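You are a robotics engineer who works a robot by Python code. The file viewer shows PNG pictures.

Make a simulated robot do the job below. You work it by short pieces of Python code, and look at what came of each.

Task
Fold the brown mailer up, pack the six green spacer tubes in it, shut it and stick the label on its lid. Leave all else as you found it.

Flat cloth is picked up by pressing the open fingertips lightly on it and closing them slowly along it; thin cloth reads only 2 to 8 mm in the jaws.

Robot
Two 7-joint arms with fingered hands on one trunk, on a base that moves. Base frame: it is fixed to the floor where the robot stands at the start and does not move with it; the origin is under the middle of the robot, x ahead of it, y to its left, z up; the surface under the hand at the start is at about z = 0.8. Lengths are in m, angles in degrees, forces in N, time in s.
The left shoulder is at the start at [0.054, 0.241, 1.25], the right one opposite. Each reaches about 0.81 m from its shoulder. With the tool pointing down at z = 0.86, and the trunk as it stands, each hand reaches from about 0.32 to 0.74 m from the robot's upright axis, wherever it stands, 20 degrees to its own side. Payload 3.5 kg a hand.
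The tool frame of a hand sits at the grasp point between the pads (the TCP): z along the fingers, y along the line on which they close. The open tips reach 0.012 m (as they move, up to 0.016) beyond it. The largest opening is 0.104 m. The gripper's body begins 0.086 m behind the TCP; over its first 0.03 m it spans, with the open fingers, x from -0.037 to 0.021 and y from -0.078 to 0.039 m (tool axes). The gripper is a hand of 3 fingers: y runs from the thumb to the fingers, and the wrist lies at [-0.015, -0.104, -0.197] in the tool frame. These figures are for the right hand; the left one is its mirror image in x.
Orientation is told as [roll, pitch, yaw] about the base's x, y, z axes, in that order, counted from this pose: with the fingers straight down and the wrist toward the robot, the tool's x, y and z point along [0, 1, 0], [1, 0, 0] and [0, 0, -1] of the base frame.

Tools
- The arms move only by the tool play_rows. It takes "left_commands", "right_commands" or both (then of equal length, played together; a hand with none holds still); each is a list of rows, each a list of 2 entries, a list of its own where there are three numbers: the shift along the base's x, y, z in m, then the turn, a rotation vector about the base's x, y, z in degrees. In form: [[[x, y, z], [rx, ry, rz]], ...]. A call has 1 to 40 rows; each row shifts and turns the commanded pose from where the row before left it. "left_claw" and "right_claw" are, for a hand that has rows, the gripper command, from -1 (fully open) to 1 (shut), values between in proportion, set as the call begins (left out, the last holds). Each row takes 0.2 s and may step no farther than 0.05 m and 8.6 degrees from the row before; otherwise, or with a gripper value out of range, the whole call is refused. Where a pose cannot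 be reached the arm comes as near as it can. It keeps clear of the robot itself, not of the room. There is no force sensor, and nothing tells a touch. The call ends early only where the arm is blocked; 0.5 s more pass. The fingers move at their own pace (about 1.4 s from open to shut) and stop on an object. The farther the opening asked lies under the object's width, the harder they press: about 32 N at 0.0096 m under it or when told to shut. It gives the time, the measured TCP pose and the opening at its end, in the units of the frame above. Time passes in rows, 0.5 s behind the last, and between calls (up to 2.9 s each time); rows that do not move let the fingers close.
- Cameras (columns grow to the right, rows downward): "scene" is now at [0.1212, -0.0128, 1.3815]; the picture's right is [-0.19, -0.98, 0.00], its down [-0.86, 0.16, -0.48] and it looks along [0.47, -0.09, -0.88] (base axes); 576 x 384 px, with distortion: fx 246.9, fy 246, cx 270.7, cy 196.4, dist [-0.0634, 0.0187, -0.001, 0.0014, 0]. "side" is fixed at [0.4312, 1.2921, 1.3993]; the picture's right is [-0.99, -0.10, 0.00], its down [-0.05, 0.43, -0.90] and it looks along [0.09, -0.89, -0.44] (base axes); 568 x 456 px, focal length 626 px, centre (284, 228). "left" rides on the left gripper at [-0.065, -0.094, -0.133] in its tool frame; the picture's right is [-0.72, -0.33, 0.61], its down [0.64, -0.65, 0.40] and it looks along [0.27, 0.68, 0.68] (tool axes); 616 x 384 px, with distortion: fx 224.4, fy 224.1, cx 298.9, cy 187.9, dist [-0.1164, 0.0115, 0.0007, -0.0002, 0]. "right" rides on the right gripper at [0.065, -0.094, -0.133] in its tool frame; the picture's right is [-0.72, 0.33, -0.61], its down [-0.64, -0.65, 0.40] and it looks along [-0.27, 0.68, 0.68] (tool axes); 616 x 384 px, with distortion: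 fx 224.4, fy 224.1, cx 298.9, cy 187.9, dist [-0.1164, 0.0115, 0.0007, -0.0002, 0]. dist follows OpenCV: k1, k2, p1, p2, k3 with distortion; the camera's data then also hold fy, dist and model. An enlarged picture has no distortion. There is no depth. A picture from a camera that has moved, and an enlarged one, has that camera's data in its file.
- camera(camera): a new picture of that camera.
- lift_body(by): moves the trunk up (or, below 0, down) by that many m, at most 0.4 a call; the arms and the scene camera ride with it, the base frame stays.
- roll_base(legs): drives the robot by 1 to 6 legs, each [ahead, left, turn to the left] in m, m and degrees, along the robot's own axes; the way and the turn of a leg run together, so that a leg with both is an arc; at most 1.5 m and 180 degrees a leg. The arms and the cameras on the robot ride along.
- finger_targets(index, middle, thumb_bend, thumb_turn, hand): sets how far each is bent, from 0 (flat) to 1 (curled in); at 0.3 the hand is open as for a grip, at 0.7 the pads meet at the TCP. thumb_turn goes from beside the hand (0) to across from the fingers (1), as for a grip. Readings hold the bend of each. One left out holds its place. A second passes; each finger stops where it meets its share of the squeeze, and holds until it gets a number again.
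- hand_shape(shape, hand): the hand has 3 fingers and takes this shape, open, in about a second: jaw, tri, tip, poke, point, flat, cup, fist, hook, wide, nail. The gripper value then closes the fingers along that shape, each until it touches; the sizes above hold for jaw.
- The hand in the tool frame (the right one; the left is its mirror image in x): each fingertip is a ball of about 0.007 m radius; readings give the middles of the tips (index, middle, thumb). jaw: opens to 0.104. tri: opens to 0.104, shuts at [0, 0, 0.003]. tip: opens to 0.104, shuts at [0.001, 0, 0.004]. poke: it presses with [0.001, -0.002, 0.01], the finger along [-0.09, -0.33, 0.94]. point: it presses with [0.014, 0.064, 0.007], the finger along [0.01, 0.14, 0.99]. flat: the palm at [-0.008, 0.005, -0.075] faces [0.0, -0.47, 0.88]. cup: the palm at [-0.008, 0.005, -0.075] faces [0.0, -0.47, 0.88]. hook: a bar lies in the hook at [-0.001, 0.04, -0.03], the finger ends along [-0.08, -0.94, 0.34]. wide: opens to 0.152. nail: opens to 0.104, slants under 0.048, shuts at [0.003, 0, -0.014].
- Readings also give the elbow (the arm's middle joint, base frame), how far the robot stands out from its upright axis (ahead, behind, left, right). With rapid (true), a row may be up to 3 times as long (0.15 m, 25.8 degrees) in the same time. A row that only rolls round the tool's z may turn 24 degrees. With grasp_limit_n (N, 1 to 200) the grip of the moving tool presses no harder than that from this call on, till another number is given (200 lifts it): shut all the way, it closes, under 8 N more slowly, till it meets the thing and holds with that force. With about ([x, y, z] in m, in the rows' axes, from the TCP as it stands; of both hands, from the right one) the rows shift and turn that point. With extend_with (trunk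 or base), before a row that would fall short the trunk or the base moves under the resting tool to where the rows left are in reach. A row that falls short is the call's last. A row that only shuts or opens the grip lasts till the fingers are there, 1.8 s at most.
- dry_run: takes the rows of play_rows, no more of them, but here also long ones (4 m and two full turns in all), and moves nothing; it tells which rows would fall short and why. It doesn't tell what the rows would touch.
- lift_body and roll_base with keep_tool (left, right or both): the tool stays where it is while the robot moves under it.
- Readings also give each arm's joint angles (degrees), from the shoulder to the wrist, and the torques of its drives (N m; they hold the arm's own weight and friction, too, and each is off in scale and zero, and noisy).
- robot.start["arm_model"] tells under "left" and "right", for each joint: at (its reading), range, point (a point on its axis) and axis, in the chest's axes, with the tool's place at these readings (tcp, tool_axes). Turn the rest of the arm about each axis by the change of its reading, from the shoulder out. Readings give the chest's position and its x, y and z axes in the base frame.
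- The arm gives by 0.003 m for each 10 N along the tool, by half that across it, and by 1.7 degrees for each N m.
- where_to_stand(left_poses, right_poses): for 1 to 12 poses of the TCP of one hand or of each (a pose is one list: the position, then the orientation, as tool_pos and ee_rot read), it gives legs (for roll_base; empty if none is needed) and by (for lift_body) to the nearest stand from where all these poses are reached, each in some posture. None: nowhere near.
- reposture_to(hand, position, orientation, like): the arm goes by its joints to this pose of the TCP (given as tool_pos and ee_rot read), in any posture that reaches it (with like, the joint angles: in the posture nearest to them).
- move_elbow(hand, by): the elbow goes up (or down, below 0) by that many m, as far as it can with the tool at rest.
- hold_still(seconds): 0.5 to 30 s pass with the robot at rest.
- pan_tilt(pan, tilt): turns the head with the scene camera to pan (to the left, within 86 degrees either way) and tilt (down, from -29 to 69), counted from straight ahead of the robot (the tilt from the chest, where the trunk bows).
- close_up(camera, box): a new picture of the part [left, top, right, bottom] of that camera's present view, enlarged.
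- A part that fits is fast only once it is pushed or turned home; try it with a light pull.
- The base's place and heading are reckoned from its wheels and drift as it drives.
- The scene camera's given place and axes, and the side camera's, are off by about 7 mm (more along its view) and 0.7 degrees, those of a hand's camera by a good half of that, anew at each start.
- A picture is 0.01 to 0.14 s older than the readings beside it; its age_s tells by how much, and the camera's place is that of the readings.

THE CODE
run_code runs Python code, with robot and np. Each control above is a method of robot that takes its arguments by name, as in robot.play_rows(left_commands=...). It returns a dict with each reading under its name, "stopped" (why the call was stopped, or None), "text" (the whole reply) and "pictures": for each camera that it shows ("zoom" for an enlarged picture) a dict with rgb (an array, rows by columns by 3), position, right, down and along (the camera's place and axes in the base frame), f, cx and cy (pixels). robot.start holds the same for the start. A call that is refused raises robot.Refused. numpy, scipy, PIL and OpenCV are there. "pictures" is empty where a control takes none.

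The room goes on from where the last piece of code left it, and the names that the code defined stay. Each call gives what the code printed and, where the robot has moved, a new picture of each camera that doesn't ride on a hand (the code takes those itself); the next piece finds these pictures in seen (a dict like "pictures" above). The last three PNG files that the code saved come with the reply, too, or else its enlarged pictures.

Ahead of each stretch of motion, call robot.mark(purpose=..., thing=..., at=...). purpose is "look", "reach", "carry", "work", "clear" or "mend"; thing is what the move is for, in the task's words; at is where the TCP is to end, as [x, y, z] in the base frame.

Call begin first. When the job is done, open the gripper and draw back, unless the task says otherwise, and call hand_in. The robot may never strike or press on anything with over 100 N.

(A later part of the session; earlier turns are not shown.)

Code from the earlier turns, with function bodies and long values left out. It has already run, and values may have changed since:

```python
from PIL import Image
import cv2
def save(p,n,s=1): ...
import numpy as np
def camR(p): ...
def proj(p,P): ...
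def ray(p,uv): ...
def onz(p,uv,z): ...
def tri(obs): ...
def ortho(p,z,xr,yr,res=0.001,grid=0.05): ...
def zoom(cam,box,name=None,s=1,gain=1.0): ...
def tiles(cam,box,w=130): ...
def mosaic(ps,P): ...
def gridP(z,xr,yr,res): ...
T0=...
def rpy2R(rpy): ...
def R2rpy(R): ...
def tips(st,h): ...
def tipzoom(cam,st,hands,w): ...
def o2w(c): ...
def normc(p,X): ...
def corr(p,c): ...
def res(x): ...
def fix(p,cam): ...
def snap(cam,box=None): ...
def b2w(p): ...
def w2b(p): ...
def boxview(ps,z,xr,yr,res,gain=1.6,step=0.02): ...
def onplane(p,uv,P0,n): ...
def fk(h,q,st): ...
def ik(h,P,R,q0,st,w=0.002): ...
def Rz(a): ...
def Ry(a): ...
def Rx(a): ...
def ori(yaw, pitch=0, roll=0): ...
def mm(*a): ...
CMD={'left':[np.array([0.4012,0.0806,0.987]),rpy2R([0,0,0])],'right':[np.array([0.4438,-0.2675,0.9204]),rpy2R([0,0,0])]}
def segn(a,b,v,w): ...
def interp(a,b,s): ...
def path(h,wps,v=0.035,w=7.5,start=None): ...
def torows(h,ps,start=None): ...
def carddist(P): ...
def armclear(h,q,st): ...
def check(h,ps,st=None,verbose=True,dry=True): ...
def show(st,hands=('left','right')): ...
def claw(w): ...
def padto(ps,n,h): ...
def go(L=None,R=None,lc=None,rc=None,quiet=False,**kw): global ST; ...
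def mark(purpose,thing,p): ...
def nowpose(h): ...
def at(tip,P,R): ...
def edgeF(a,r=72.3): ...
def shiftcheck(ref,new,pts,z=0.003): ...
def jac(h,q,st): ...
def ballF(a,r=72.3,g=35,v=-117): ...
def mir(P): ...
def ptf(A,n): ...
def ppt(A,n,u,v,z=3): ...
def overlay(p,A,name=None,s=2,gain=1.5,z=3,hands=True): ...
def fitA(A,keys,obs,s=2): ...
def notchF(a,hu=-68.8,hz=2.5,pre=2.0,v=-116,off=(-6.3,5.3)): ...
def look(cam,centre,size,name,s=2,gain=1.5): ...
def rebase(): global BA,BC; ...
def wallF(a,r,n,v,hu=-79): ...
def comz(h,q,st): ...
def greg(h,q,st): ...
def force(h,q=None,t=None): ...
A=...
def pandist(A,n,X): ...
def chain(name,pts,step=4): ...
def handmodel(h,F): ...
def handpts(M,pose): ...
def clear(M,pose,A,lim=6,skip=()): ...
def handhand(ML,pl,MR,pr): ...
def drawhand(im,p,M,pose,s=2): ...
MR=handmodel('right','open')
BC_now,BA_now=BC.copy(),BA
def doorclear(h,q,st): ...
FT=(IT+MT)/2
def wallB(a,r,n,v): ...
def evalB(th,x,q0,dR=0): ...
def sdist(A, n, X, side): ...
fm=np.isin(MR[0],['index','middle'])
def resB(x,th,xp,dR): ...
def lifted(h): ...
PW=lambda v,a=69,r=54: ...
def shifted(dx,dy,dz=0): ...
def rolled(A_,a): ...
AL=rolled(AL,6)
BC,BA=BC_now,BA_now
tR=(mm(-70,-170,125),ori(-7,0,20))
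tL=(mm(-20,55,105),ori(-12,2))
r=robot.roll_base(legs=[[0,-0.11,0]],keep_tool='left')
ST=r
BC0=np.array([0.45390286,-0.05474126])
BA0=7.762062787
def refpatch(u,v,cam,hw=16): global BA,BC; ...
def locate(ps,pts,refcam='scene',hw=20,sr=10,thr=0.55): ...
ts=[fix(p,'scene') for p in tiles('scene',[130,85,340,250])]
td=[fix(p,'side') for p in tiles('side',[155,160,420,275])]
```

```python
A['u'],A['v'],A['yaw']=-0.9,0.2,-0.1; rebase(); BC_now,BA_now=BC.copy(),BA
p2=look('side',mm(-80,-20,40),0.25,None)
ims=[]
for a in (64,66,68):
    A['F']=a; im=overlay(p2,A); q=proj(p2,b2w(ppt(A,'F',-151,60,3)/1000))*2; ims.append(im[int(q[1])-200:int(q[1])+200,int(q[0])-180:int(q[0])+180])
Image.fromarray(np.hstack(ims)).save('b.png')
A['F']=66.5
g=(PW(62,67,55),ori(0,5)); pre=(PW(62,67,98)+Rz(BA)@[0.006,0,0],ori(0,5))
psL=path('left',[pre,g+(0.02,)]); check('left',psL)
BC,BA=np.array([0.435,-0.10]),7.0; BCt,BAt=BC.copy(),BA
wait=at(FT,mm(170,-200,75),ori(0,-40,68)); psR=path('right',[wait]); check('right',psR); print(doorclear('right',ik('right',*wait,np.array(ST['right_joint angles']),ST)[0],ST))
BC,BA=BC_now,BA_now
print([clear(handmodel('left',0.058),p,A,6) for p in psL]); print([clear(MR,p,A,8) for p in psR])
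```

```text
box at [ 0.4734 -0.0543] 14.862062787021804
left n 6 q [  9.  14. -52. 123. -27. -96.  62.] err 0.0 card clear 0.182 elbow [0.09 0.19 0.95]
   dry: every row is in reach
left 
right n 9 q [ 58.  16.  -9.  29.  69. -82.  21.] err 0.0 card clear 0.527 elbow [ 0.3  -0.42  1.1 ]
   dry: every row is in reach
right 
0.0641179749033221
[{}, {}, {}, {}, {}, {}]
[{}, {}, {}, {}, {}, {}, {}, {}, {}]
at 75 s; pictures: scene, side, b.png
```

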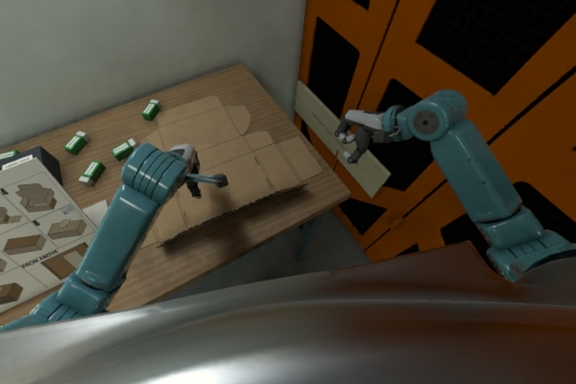

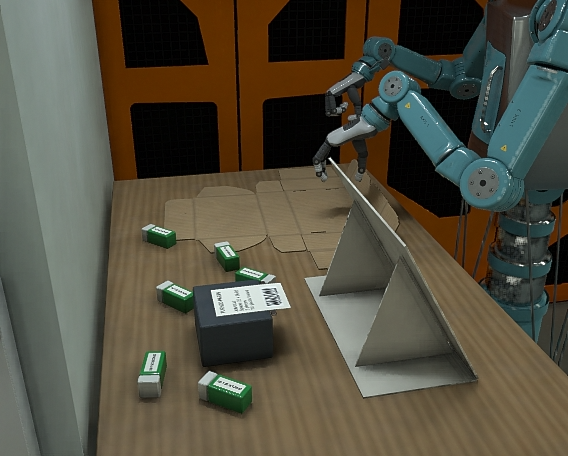

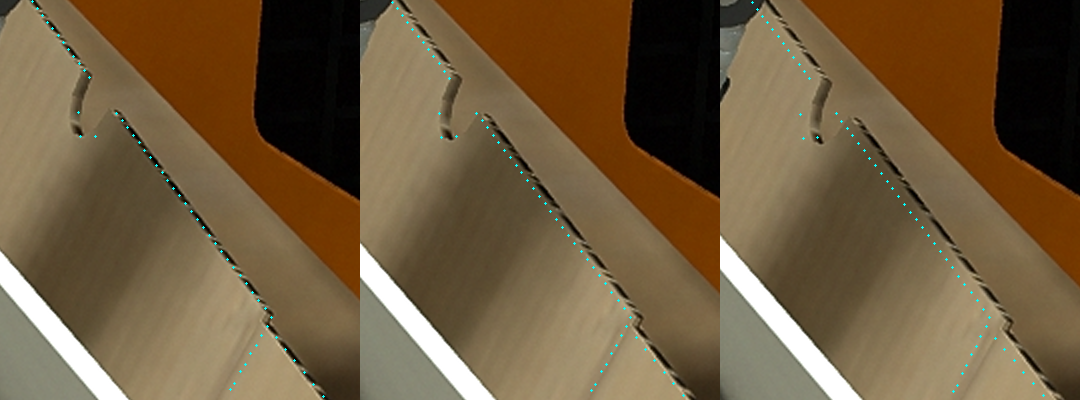

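```python
A['F']=63.5
g=(PW(62,63.5,55),ori(0,6)); pre=(PW(62,63.5,100)+Rz(BA)@[0.010,0,0.003],ori(0,6))
psL=path('left',[pre,g+(0.02,)])
mark('reach','brown mailer',g[0])
ST=robot.hand_shape(shape='jaw',hand='right')
go(L=psL,R=psR)
go(L=[CMD['left']],lc=1,grasp_limit_n=20)
print(ST['left_fingertips'])
p2=look('side',mm(0,0,40),0.45,None); overlay(p2,A,'a.png'); look('left',g[0],0.2,'b.png');
```

```text
left tcp(box) [-106.2   62.    50.5] dev [-2.7  0.  -0.2] rotdev [-0.1 -0.   0. ] w 0.0586 jaw [0.47, 0.47, 0.48, 1.0]
    tips(box) [[-68.6, 56.4, 50.7], [-69.1, 72.7, 49.9], [-143.7, 62.3, 43.6]] q [7.8, 14.4, -52.9, 123.5, -29.4, -95.9, 62.4]
right tcp(box) [  49.4 -253.2  114.2] dev [-0.3 -0.9 -0.7] rotdev [ 0.3 -0.1 -0.1] w 0.1017 jaw [0.31, 0.3, 0.3, 0.97]
    tips(box) [[97.2, -254.2, 80.4], [87.2, -259.6, 67.1], [4.2, -245.2, 151.7]] q [57.5, 15.7, -9.3, 29.5, 70.0, -82.0, 21.3]
left tcp(box) [-106.1   62.    50.5] dev [-2.5 -0.  -0.2] rotdev [-0.1 -0.   0. ] w 0.0029 jaw [0.68, 0.67, 0.71, 1.0]
    tips(box) [[-96.2, 56.5, 47.2], [-94.9, 73.2, 47.3], [-109.9, 61.7, 47.9]] q [7.8, 14.4, -52.9, 123.5, -29.4, -95.9, 62.4]
[[-0.0055, 0.0095, 0.0043], [0.0112, 0.0108, 0.0043], [-0.0003, -0.0041, 0.0022]]
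at 82 s; pictures: scene, side, a.png, b.png
```

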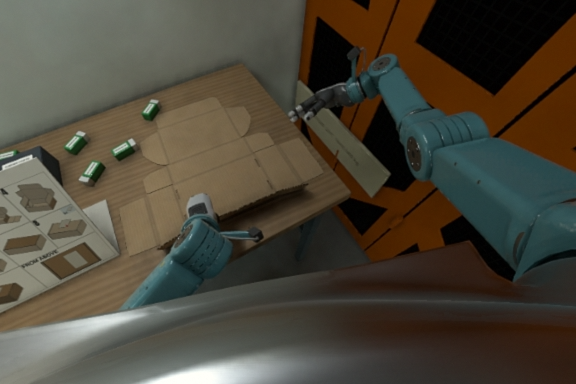

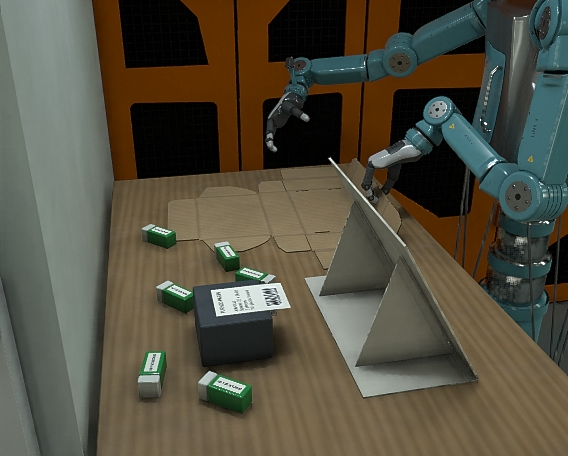

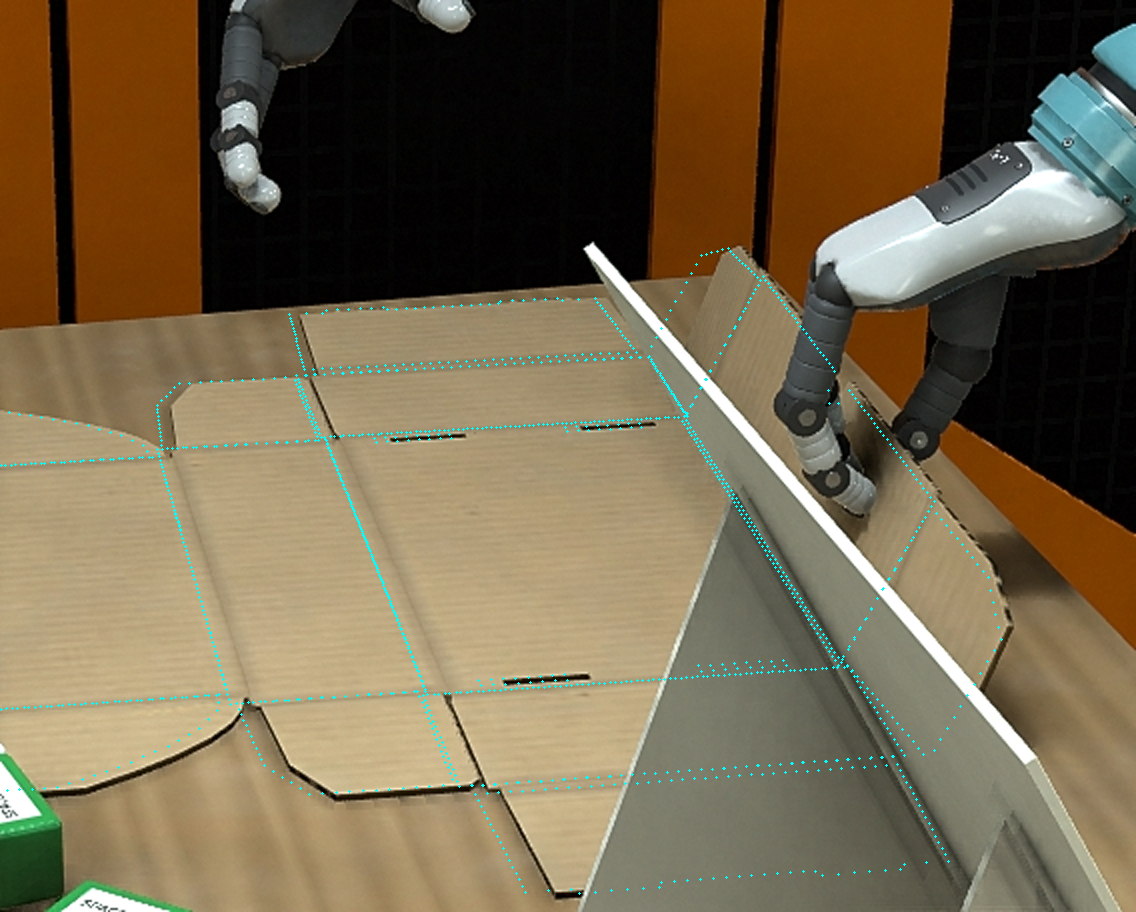

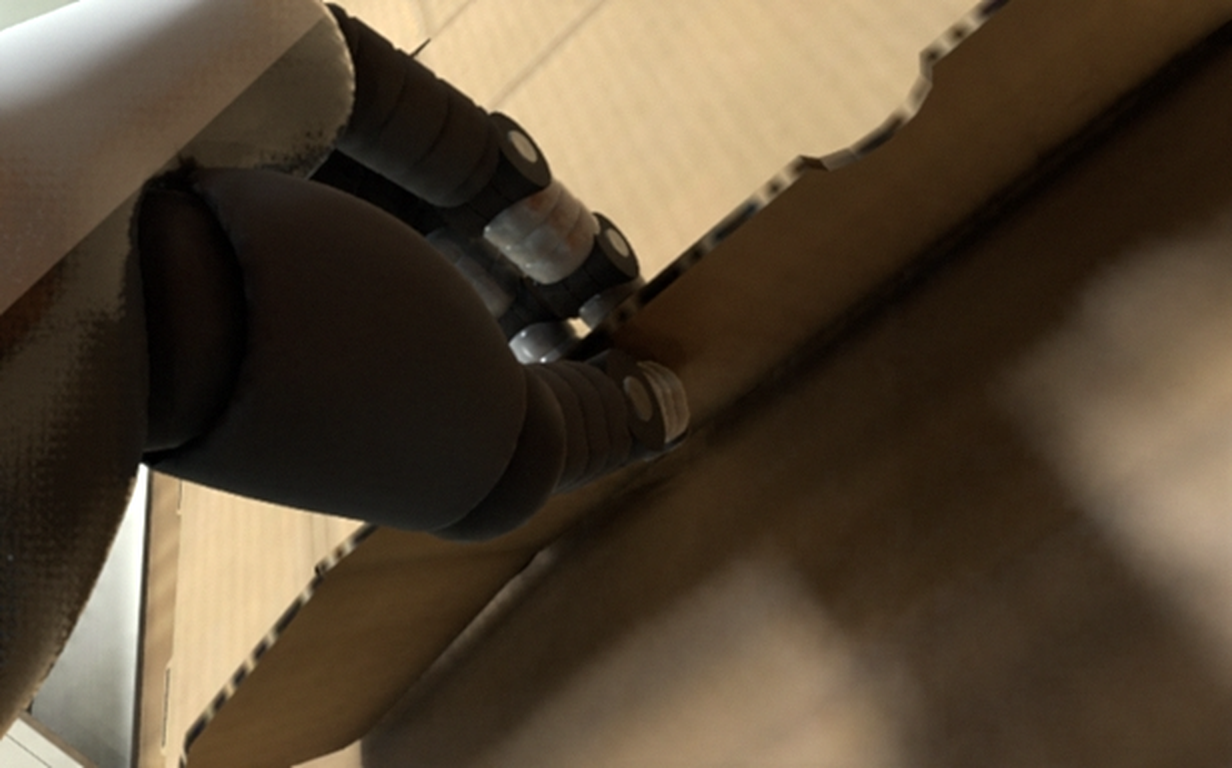

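```python
BC,BA=BCt.copy(),BAt
def sync(h,k=1.0):
    p,R=nowpose(h); p=(p+np.array(ST[h+'_tool_pos']))/2; CMD[h][0]=CMD[h][0]+(p-CMD[h][0])*k
sync('left')
e=(mm(-97,67,123),ori(0,6,-6))
mid=interp(CMD['left'],e,0.45); mid[0]=mid[0]+[0,0,0.005]
ps=path('left',[mid,e],v=0.016); check('left',ps)
mark('carry','brown mailer',e[0])
go(L=ps)
AL['F']=60
p1=look('scene',mm(60,-20,40),0.65,None); overlay(p1,AL,'a.png'); p2=look('side',mm(120,0,40),0.55,None); overlay(p2,AL,'b.png'); p3=snap('right'); overlay(p3,AL,'c.png');
```

```text
left n 6 q [   9.   14.  -54.  138.  -24. -102.   55.] err 0.0 card clear 0.218 elbow [0.09 0.18 0.95]
   dry: left hand would fall short: row 6 (row 6: the arm would meet the robot's body; short by 0.012 m and 2.0 degrees; the last pose is in reach with the trunk moved by 0.05 m; with extend_with the robot looks for a place from which the rows are in reach)
left 
left tcp(box) [-88.3  72.2 106.8] dev [  8.7   5.2 -16.2] rotdev [1.8 0.3 2.2] w 0.0021 jaw [0.68, 0.7, 0.7, 1.0]
    tips(box) [[-77.7, 68.2, 104.8], [-78.6, 83.6, 103.9], [-90.4, 72.1, 104.3]] q [9.3, 14.2, -53.8, 134.6, -25.6, -101.0, 56.6]
at 83 s; pictures: scene, side, a.png, b.png, c.png
```

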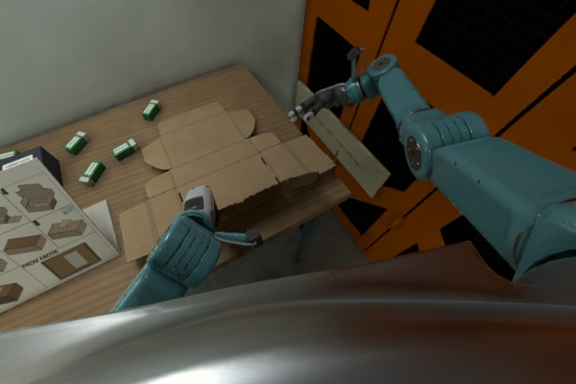

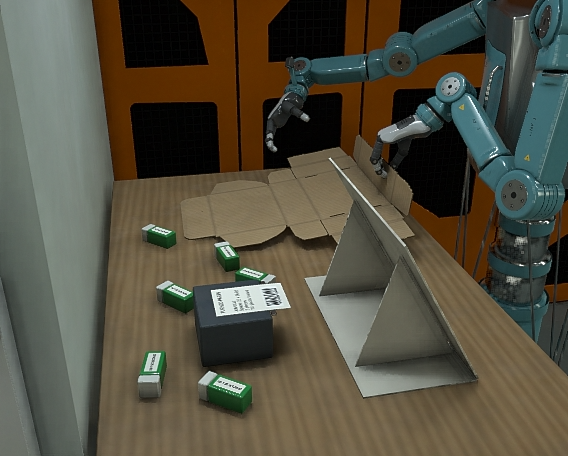

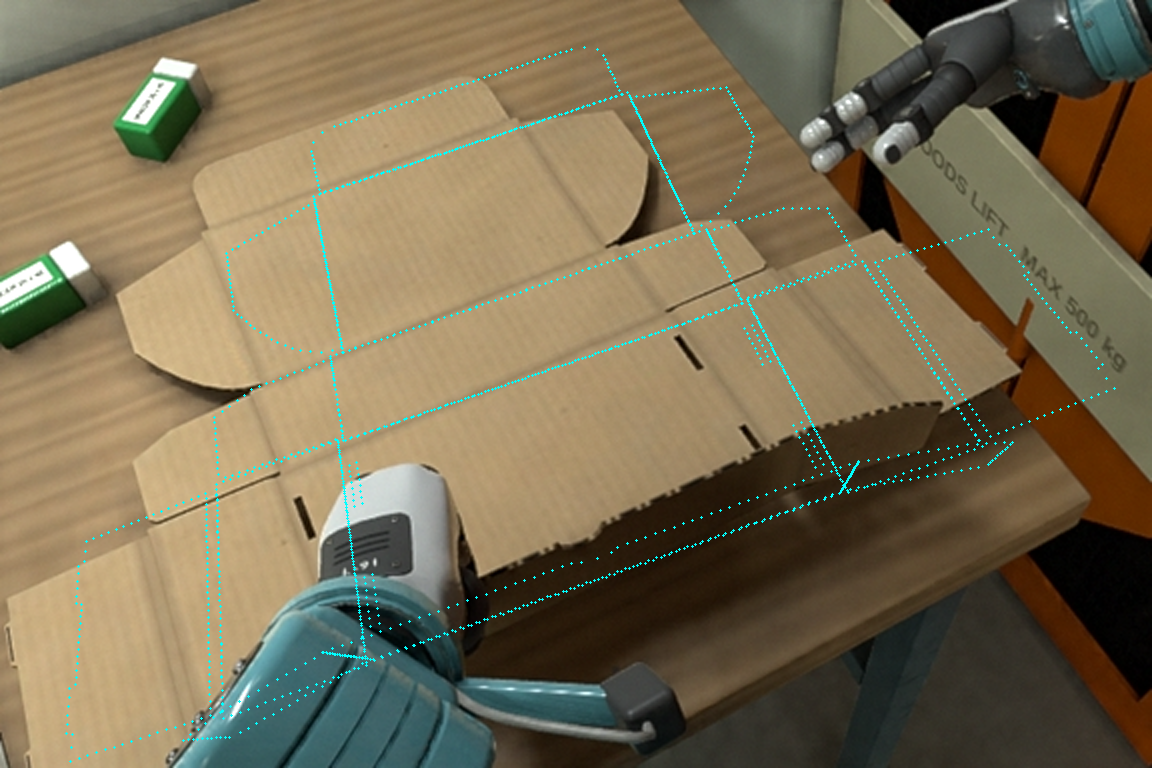

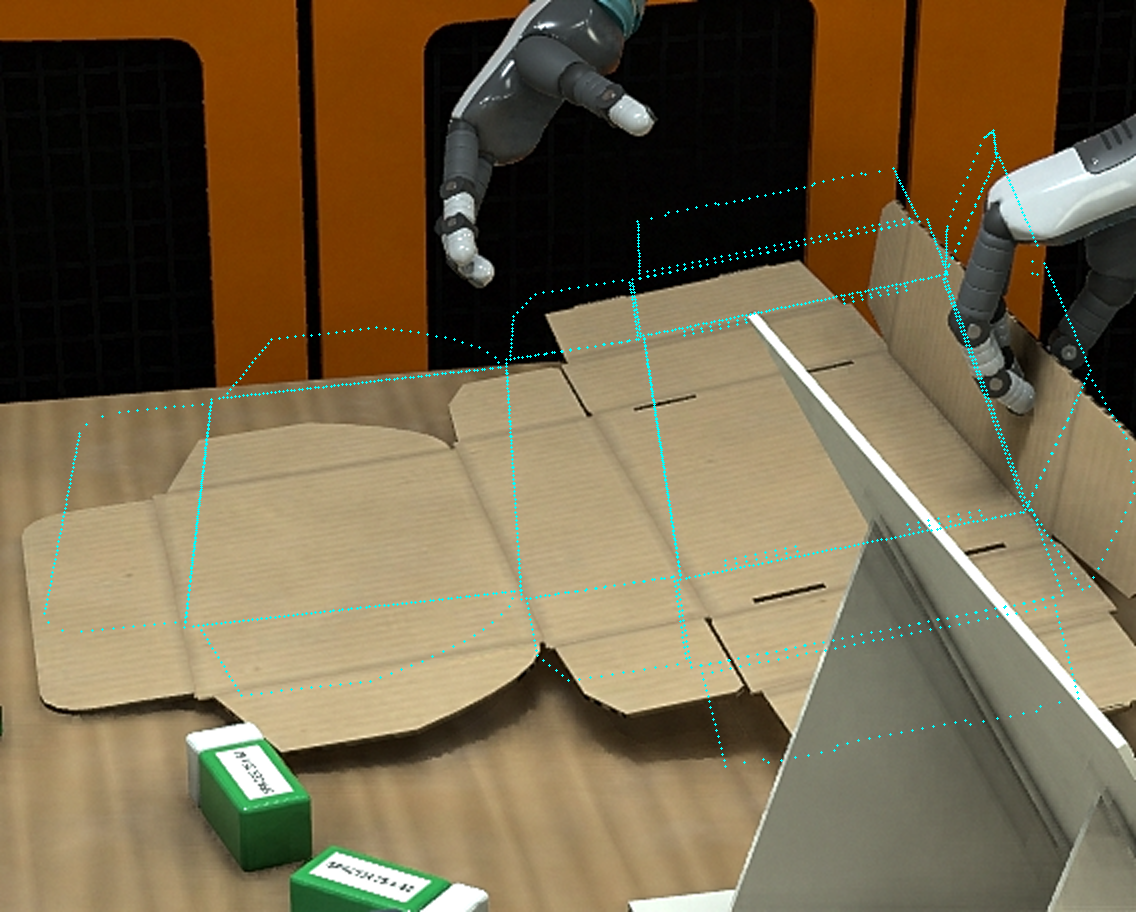

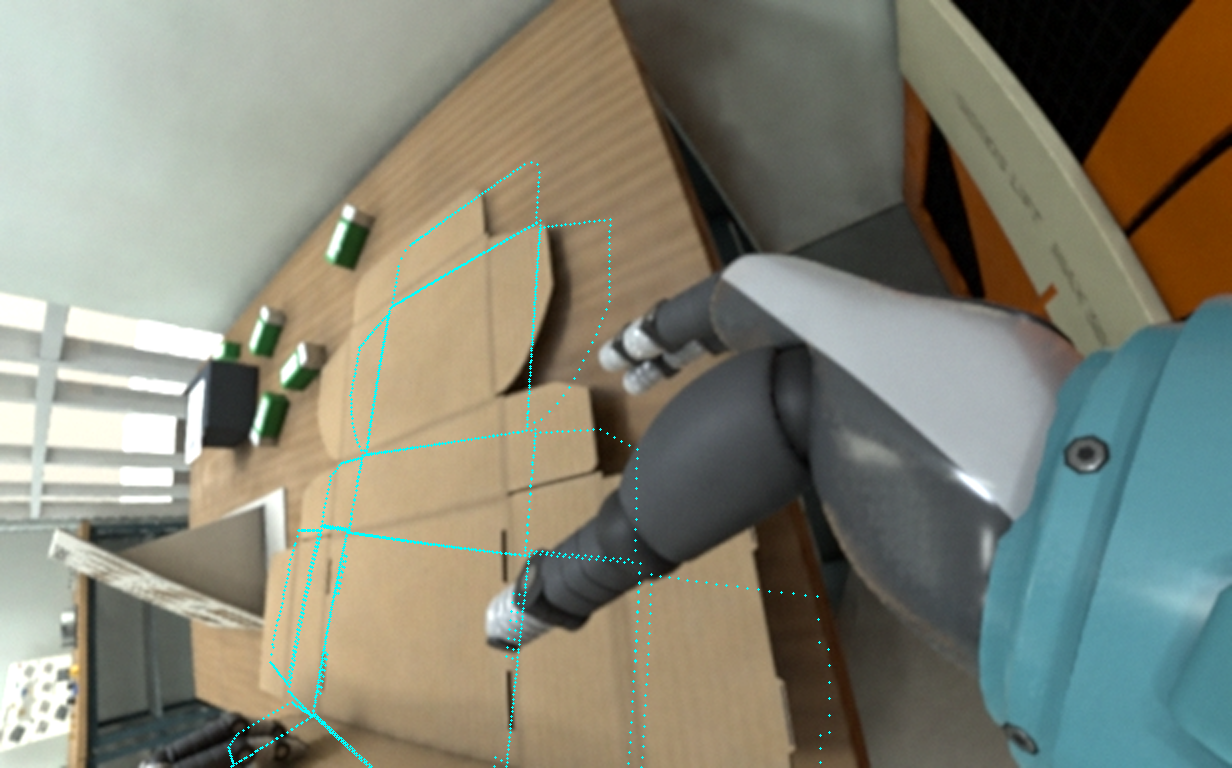

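```python
CMD['left']=[np.array(ST['left_tool_pos']),rpy2R(ST['left_ee_rot'])]
print(ST['text'][:300])
print(robot.dry_run(left_commands=[[[0,0,0],[0,0,0]]])['text'],tips(ST,'left'))
obs=[(p1,'base',(41.7,-118.8),(689,353)),(p1,'base',(41.7,118.8),(305,517)),(p2,'base',(41.7,118.8),(789,593)),(p2,'base',(41.7,-118.8),(665,402)),
(p1,'iR',(72.6,-275.3),(885,229)),(p1,'iR',(-72.6,-275.3),(1021,371)),(p2,'iR',(72.6,-275.3),(545,313)),(p2,'iR',(-72.6,-275.3),(800,262)),(p1,'iL',(72.6,275.3),(7,599)),
(p1,'lid',(305.4,114.3),(203,232)),(p2,'lid',(305.4,114.3),(195,697)),(p1,'lid',(305.4,-114.3),(518,118)),(p2,'lid',(305.4,-114.3),(153,495)),(p1,'dR',(276.5,-178),(613,111)),(p2,'dR',(276.5,-178),(200,440)),(p1,'dL',(276.5,178),(117,294)),
(p1,'eBR',(133.4,-196.4),(733,221)),(p1,'F',(-151.3,-122.3),(845,406)),(p1,'B',(151.5,-116),(607,245)),(p2,'B',(151.5,116),(540,646))]
AL=fitA(AL,['u','v','z','yaw','rx','ry','B','lid','F','oR','oL'],obs)
for q in (('lid',152,-114),('dR',200,-165),('eBR',133,-196),('base',-79,60),('iR',72,-275),('iL',-72,275)): print(q,ppt(AL,*q,0).round(0), b2w(ppt(AL,*q,0)/1000).round(3))
```

```text
t: 83.0
left_tool_pos: [0.3386, -0.0391, 0.9068]
left_ee_rot: [-4.2, -5.9, 9.0]
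left_gripper_width: 0.0021
left_shape: jaw
left_bend: [0.68, 0.7, 0.7, 1.0]
left_fingertips: [[-0.0041, 0.0102, 0.0034], [0.0113, 0.0097, 0.0031], [0.0001, -0.0024, 0.0023]]
left_joint angles: [9.3, 14.2, -53.8, 134.6, -
every row is in reach
left fingertips at the last pose, as now bent (base frame): [[0.35, -0.041, 0.904], [0.346, -0.026, 0.903], [0.337, -0.038, 0.904]] [[ 0.3496 -0.0417  0.9048]
 [ 0.3468 -0.0266  0.9039]
 [ 0.3365 -0.0395  0.9043]]
{'u': 8.8, 'v': 22.5, 'z': 43.4, 'yaw': 10.6, 'rx': 0.2, 'ry': 10.3, 'B': 1.8, 'lid': 3.8, 'F': 70.5, 'oR': -1.2, 'oL': 0.3} res [ 2.7  1.9  2.8  1.9  1.7  3.2  3.4  4.   1.2  0.3  2.2  0.4  0.3  1.5  1.2  0.6  0.7 14.3  3.5  4.1]
('lid', 152, -114) [177. -62.  18.] [ 0.618 -0.14   0.818]
('dR', 200, -165) [ 234. -103.   14.] [ 0.679 -0.174  0.814]
('eBR', 133, -196) [ 174. -146.   21.] [ 0.625 -0.224  0.821]
('base', -79, 60) [-79.  67.  58.] [ 0.349 -0.043  0.858]
('iR', 72, -275) [ 128. -235.   27.] [ 0.591 -0.317  0.827]
('iL', -72, 275) [-111.  280.   58.] [0.291 0.164 0.858]
at 83 s; pictures: scene, side
```

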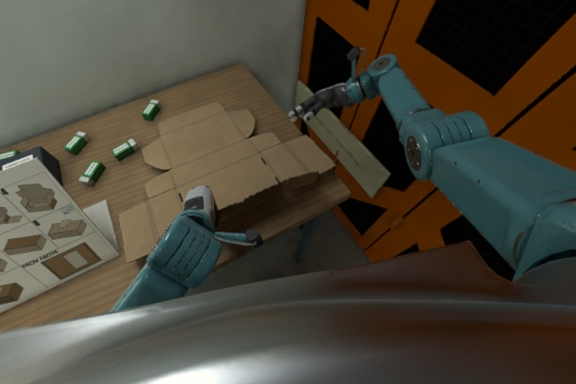

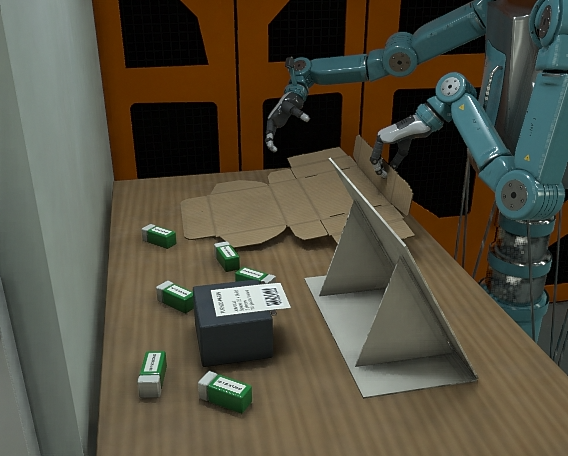

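```python
obs2=[o for o in obs if o[1]!='F']
AL=fitA(AL,['u','v','z','yaw','rx','ry','B','lid','oR','oL'],obs2)
cur=CMD['left']
for d,yaw,pit,rol in (((0,-15,42),-5,0,-4),((0,-15,42),-12,0,-4),((5,-20,45),-8,-3,-4),((0,-20,45),-12,-4,0)):
    e=(cur[0]+Rz(18)@np.array(d)/1000,ori(yaw,pit,rol)); print(d,yaw,pit,rol); check('left',path('left',[e],v=0.013))
```

```text
{'u': 8.7, 'v': 25.4, 'z': 40.3, 'yaw': 10.0, 'rx': -0.1, 'ry': 8.3, 'B': 0.3, 'lid': 2.8, 'oR': 0.1, 'oL': -0.3} res [0.6 0.4 1.3 0.4 0.8 0.5 0.8 0.9 0.5 0.2 0.4 0.5 0.3 1.3 0.5 0.2 1.4 2.4 2.2]
(0, -15, 42) -5 0 -4
left n 4 q [  17.    8.  -48.  137.  -13. -112.   46.] err 0.0 card clear 0.196 elbow [0.13 0.15 0.96]
   dry: every row is in reach
left 
(0, -15, 42) -12 0 -4
left n 4 q [  18.   11.  -47.  138.   -6. -109.   43.] err 0.0 card clear 0.189 elbow [0.14 0.17 0.96]
   dry: every row is in reach
left 
(5, -20, 45) -8 -3 -4
left n 4 q [  20.    7.  -45.  135.   -7. -113.   44.] err 0.0 card clear 0.188 elbow [0.15 0.15 0.96]
   dry: every row is in reach
left 
(0, -20, 45) -12 -4 0
left n 4 q [  17.    2.  -44.  134.  -12. -115.   33.] err 0.0 card clear 0.191 elbow [0.14 0.12 0.96]
   dry: every row is in reach
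left
at 83 s; pictures: scene, side
```

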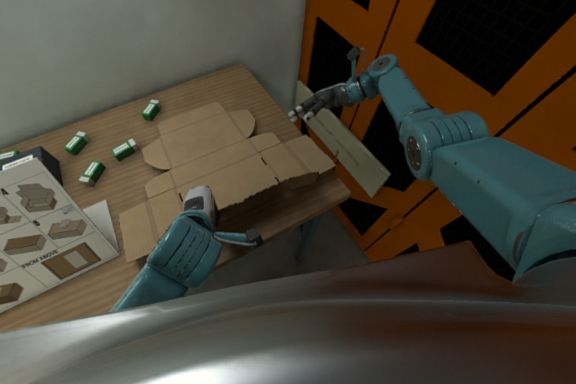

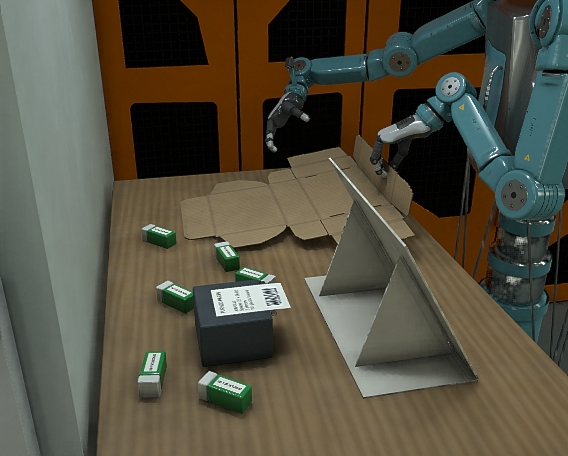

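```python
e=(cur[0]+Rz(18)@np.array((0,-15,43))/1000,ori(-4,0,-5)); ps=path('left',[e],v=0.013); check('left',ps)
mark('carry','brown mailer',e[0])
go(L=ps)
AL2=dict(AL); AL2.update(z=AL['z']+36,ry=AL['ry']+5.5,v=AL['v']-12,yaw=AL['yaw']+1)
p1=look('scene',mm(60,-20,40),0.65,None); overlay(p1,AL2,'a.png'); p2=look('side',mm(120,0,40),0.55,None); overlay(p2,AL2,'b.png')
```

```text
left n 4 q [  17.    8.  -48.  138.  -13. -112.   47.] err 0.0 card clear 0.197 elbow [0.13 0.15 0.96]
   dry: every row is in reach
left 
left tcp(box) [-84.8  57.5 150.2] dev [ 0.6 -0.   0.4] rotdev [-0.1  0.1 -0.1] w 0.001 jaw [0.68, 0.69, 0.7, 1.0]
    tips(box) [[-75.4, 50.0, 146.9], [-74.4, 67.7, 146.1], [-86.8, 56.2, 148.8]] q [16.4, 8.0, -47.5, 137.3, -13.3, -111.6, 46.6]
at 84 s; pictures: scene, side, a.png, b.png
```

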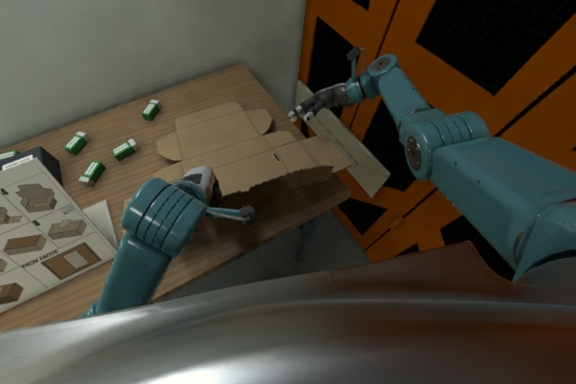

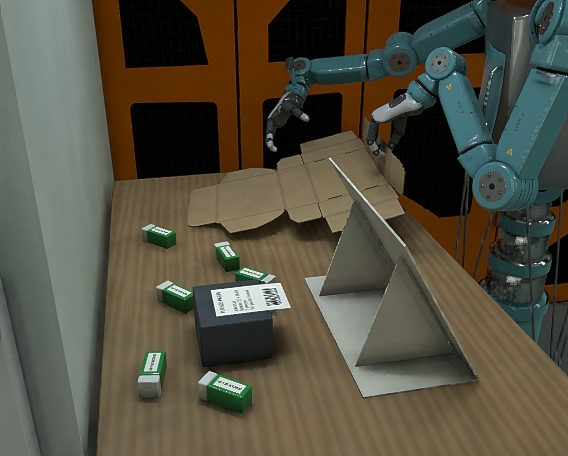

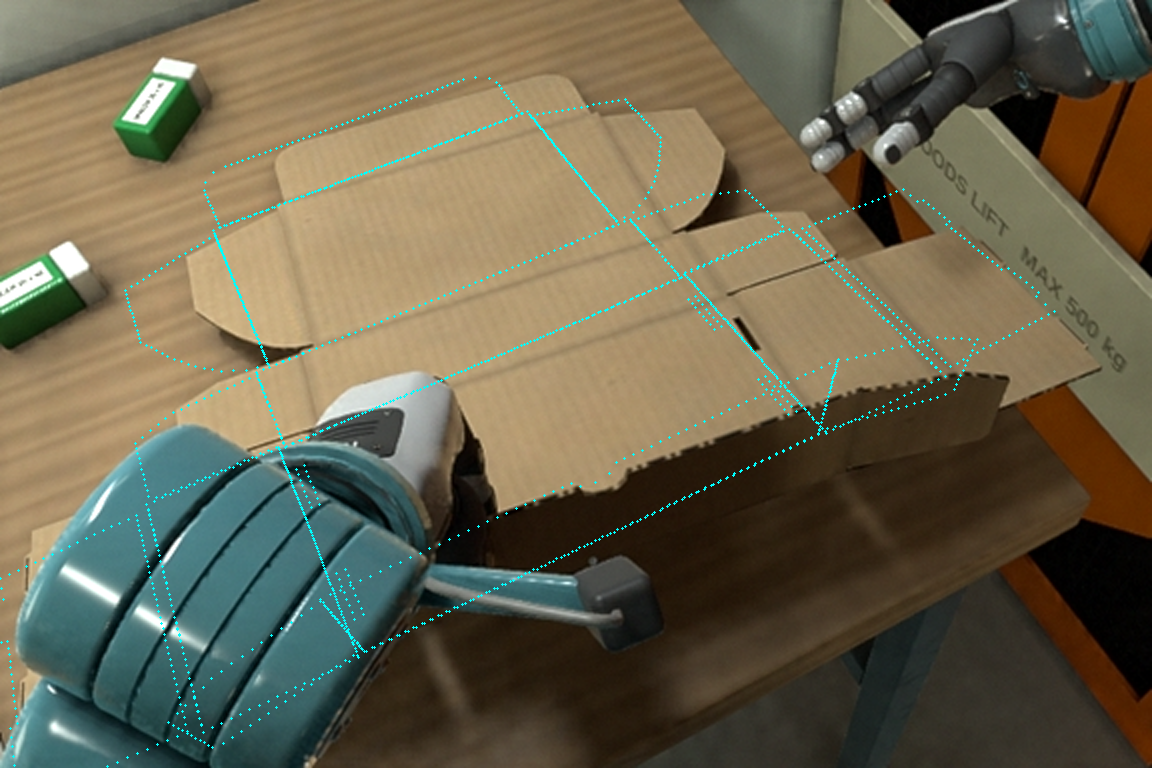

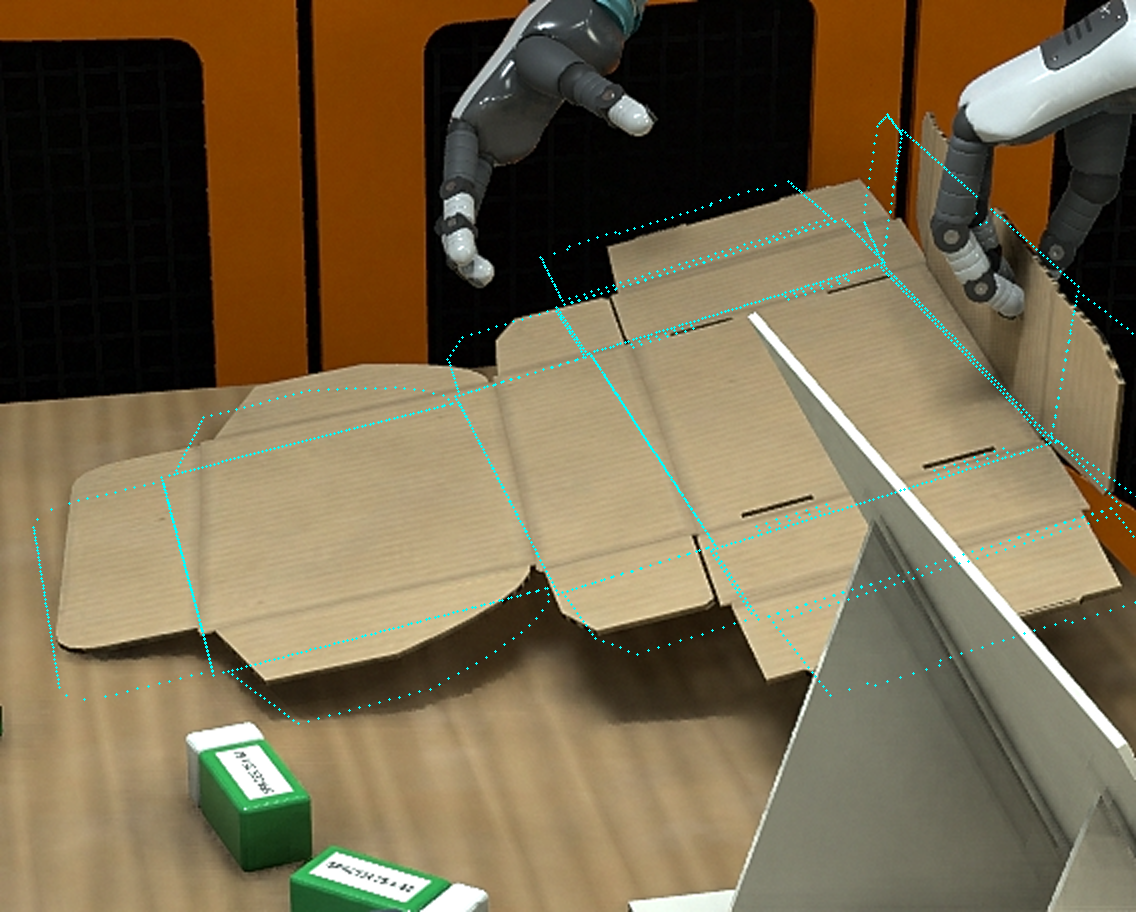

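```python
obs=[(p1,'base',(41.7,-118.8),(746,334)),(p2,'base',(41.7,118.8),(777,506)),(p2,'base',(-41.7,118.8),(959,457)),(p2,'base',(41.7,-118.8),(701,327)),
(p1,'iR',(72.6,-275.3),(963,228)),(p1,'iR',(-72.6,-275.3),(1101,369)),(p2,'iR',(72.6,-275.3),(608,246)),(p2,'iR',(-72.6,-275.3),(862,180)),(p2,'iL',(72.6,275.3),(766,680)),(p2,'iL',(-72.6,275.3),(1120,588)),
(p1,'lid',(305.4,114.3),(279,206)),(p2,'lid',(305.4,114.3),(203,632)),(p1,'lid',(305.4,-114.3),(597,112)),(p2,'lid',(305.4,-114.3),(201,442)),(p1,'dR',(276.5,-178),(696,109)),(p2,'dR',(276.5,-178),(254,385)),(p1,'dL',(276.5,178),(186,256)),
(p1,'eBR',(133.4,-196.4),(807,213)),(p1,'B',(153,-115),(674,232)),(p2,'B',(153,115),(531,566))]
AL=fitA(AL2,['u','v','z','yaw','rx','ry','B','lid','oR','oL'],obs); AL['F']=66
A0=A; A=dict(AL); rebase(); AL=dict(A); A=dict(A0)
for q in (('lid',152,-114),('dR',200,-165),('eBR',133,-196),('base',-79,60),('iR',72,-275),('iL',-72,275)): print(q,ppt(AL,*q,0).round(0), b2w(ppt(AL,*q,0)/1000).round(3))
q0=np.array(ST['right_joint angles'])
for u,v,z,yaw,pit,rol in ((163,-110,19,0,-45,76),(163,-110,19,4,-40,76),(160,-112,19,4,-50,80),(163,-150,19,0,-45,76),(168,-180,25,0,-45,74)):
    pose=at(FT,mm(u,v,z),ori(yaw,pit,rol)); q,er=ik('right',pose[0],pose[1],q0,ST)
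    print(u,v,z,q.round(0),round(er,1),round(doorclear('right',q,ST),3),clear(MR,pose,AL,10))
show(ST,['right'])
```

```text
{'u': 0.2, 'v': 1.4, 'z': 75.2, 'yaw': 4.4, 'rx': -0.1, 'ry': 13.9, 'B': 0.8, 'lid': 2.6, 'oR': -0.4, 'oL': -0.2} res [0.4 0.2 0.8 0.7 0.3 0.5 0.7 1.2 0.1 0.4 1.1 1.3 0.9 0.7 0.4 1.2 0.8 1.8 0.8 1.5]
box at [ 0.435  -0.0986] 11.4
('lid', 152, -114) [ 148. -114.   40.] [ 0.603 -0.181  0.84 ]
('dR', 200, -165) [ 195. -165.   31.] [ 0.659 -0.222  0.831]
('eBR', 133, -196) [ 129. -196.   44.] [ 0.601 -0.265  0.844]
('base', -79, 60) [-77.  60.  94.] [ 0.348 -0.055  0.894]
('iR', 72, -275) [  70. -275.   57.] [ 0.558 -0.354  0.857]
('iL', -72, 275) [-70. 275.  92.] [0.312 0.157 0.892]
163 -110 19 [ 60.   4. -10.  11.  72. -70.  17.] 5.5 0.155 {'index/lid': -1.1, 'palm/eBR': 3.0, 'middle/eBR': 7.9, 'index/dR': -8.2, 'middle/table': 2.0}
163 -110 19 [ 60.   5. -12.  11.  75. -71.  10.] 10.1 0.152 {'index/lid': -1.5, 'palm/eBR': 5.7, 'index/dR': -8.2, 'middle/dR': 9.2, 'middle/table': 2.1}
160 -112 19 [ 61.   5. -11.  11.  72. -73.  22.] 14.1 0.15 {'index/lid': 1.3, 'palm/eBR': 5.6, 'index/dR': -8.3, 'middle/table': 1.3}
163 -150 19 [ 61.   7.   4.  11.  58. -73.  15.] 11.9 0.121 {'index/dR': 0.8, 'middle/table': 2.0}
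168 -180 25 [ 62.   9.   8.  11.  53. -75.  15.] 19.3 0.098 {'middle/table': 8.4}
right tcp(box) [ 111.2 -214.3  113.7] dev [-0.1 -1.3 -1.2] rotdev [ 0.2 -0.2 -0.1] w 0.1017 jaw [0.31, 0.3, 0.3, 0.97]
    tips(box) [[159.0, -212.5, 80.0], [149.4, -218.5, 66.7], [65.5, -208.9, 151.2]] q [57.5, 15.7, -9.4, 29.3, 69.9, -81.9, 21.2]
at 84 s; pictures: none, as the robot has not moved
```

```python
out=[]
for u in (160,168):
 for v,z in ((-114,19),(-122,20)):
  for yaw in (-14,-9,-4):
   for pit in (-28,-36,-44):
    for rol in (66,74):
     pose=at(FT,mm(u,v,z),ori(yaw,pit,rol)); w=pose[0]+pose[1]@[-.015,-.104,-.197]
     q,er=ik('right',pose[0],pose[1],q0,ST)
     if q[3]<24 or er>1: continue
     X=handpts(MR,pose); fl=(sdist(AL,'dR',X[fm],-1)-MR[2][fm]).min(); ear=min((pandist(AL,k,X)-MR[2]).min() for k in('eBR','oR','iR'))
     out.append((round(min(ear,3)+0.4*fl,1),u,v,z,yaw,pit,rol,round(q[3]),round(fl,1),round(ear,1),round((X[:,2]-MR[2]).min(),1)))
for o in sorted(out,reverse=True)[:12]: print(o)
```

```text
(np.float64(-0.1), 160, -122, 20, -4, -36, 74, 36, np.float64(-7.3), np.float64(2.9), np.float64(3.7))
(np.float64(-0.6), 160, -122, 20, -4, -28, 66, 43, np.float64(-9.0), np.float64(4.6), np.float64(5.5))
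(np.float64(-0.6), 160, -122, 20, -4, -44, 74, 25, np.float64(-9.1), np.float64(5.1), np.float64(3.4))
(np.float64(-1.0), 160, -122, 20, -4, -36, 66, 35, np.float64(-10.0), np.float64(8.1), np.float64(5.5))
(np.float64(-1.1), 168, -122, 20, -9, -44, 74, 36, np.float64(-10.3), np.float64(3.8), np.float64(3.4))
(np.float64(-1.2), 168, -122, 20, -4, -36, 74, 29, np.float64(-10.6), np.float64(6.6), np.float64(3.7))
(np.float64(-1.2), 160, -122, 20, -9, -44, 66, 36, np.float64(-10.6), np.float64(5.7), np.float64(5.1))
(np.float64(-1.3), 160, -122, 20, -9, -36, 66, 47, np.float64(-8.9), np.float64(2.2), np.float64(5.5))
(np.float64(-1.7), 160, -114, 19, -4, -36, 66, 36, np.float64(-11.8), np.float64(4.3), np.float64(4.5))
(np.float64(-1.9), 168, -122, 20, -9, -28, 66, 49, np.float64(-12.4), np.float64(3.3), np.float64(5.5))
(np.float64(-1.9), 168, -122, 20, -14, -44, 66, 43, np.float64(-12.1), np.float64(6.8), np.float64(5.1))
(np.float64(-2.0), 168, -122, 20, -4, -28, 74, 35, np.float64(-10.2), np.float64(2.1), np.float64(4.0))
at 84 s; pictures: none, as the robot has not moved
```

```python
Rin=ori(-4,-36,75)
wps=[at(FT,mm(166,-195,40),ori(-6,-36,72)),at(FT,mm(164,-165,19),ori(-5,-36,75))+(0.02,),at(FT,mm(160,-117,18),Rin)+(0.016,)]
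ps=path('right',wps); check('right',ps)
for p in ps: print(clear(MR,p,AL,5))
```

```text
right n 7 q [ 46.   7.  -7.  36.  71. -69.  20.] err 0.0 card clear 0.430 elbow [ 0.27 -0.38  1.04]
   dry: every row is in reach
right 
{}
{}
{}
{'middle/table': 2.4}
{'index/dR': 1.3, 'middle/table': 2.1}
{'index/dR': -3.7, 'middle/table': 1.8}
{'index/lid': 3.4, 'palm/eBR': -2.4, 'index/eBR': 2.9, 'middle/eBR': 0.7, 'index/dR': -7.3, 'middle/table': 1.4}
at 84 s; pictures: scene, side
```

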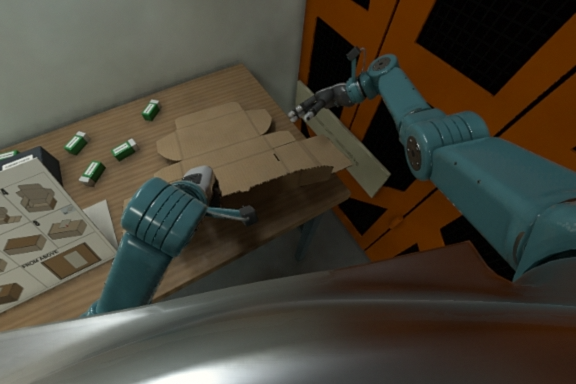

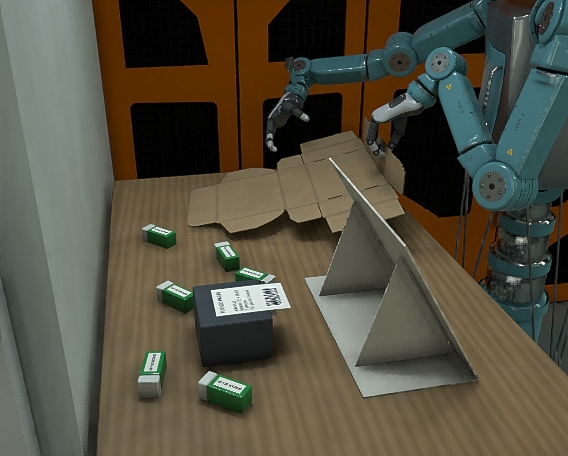

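```python
wps[-1]=at(FT,mm(162,-119,18),Rin)+(0.016,)
ps=path('right',wps)
mark('reach','brown mailer',ps[-1][0])
go(R=ps)
p1=look('scene',mm(120,-100,40),0.4,None); overlay(p1,AL,'a.png'); p3=look('right',mm(160,-120,25),0.25,None); overlay(p3,AL,'b.png'); p2=look('side',mm(120,0,40),0.55,None); overlay(p2,AL,'c.png');
```

```text
right tcp(box) [ 117.  -119.7   55.5] dev [ 0.5 -1.   0.9] rotdev [-0.2 -0.  -0. ] w 0.1017 jaw [0.31, 0.3, 0.3, 0.97]
    tips(box) [[167.2, -118.5, 25.5], [158.3, -122.7, 11.1], [69.1, -114.2, 90.0]] q [46.8, 6.9, -8.4, 34.1, 72.6, -68.0, 19.2]
at 86 s; pictures: scene, side, a.png, b.png, c.png
```

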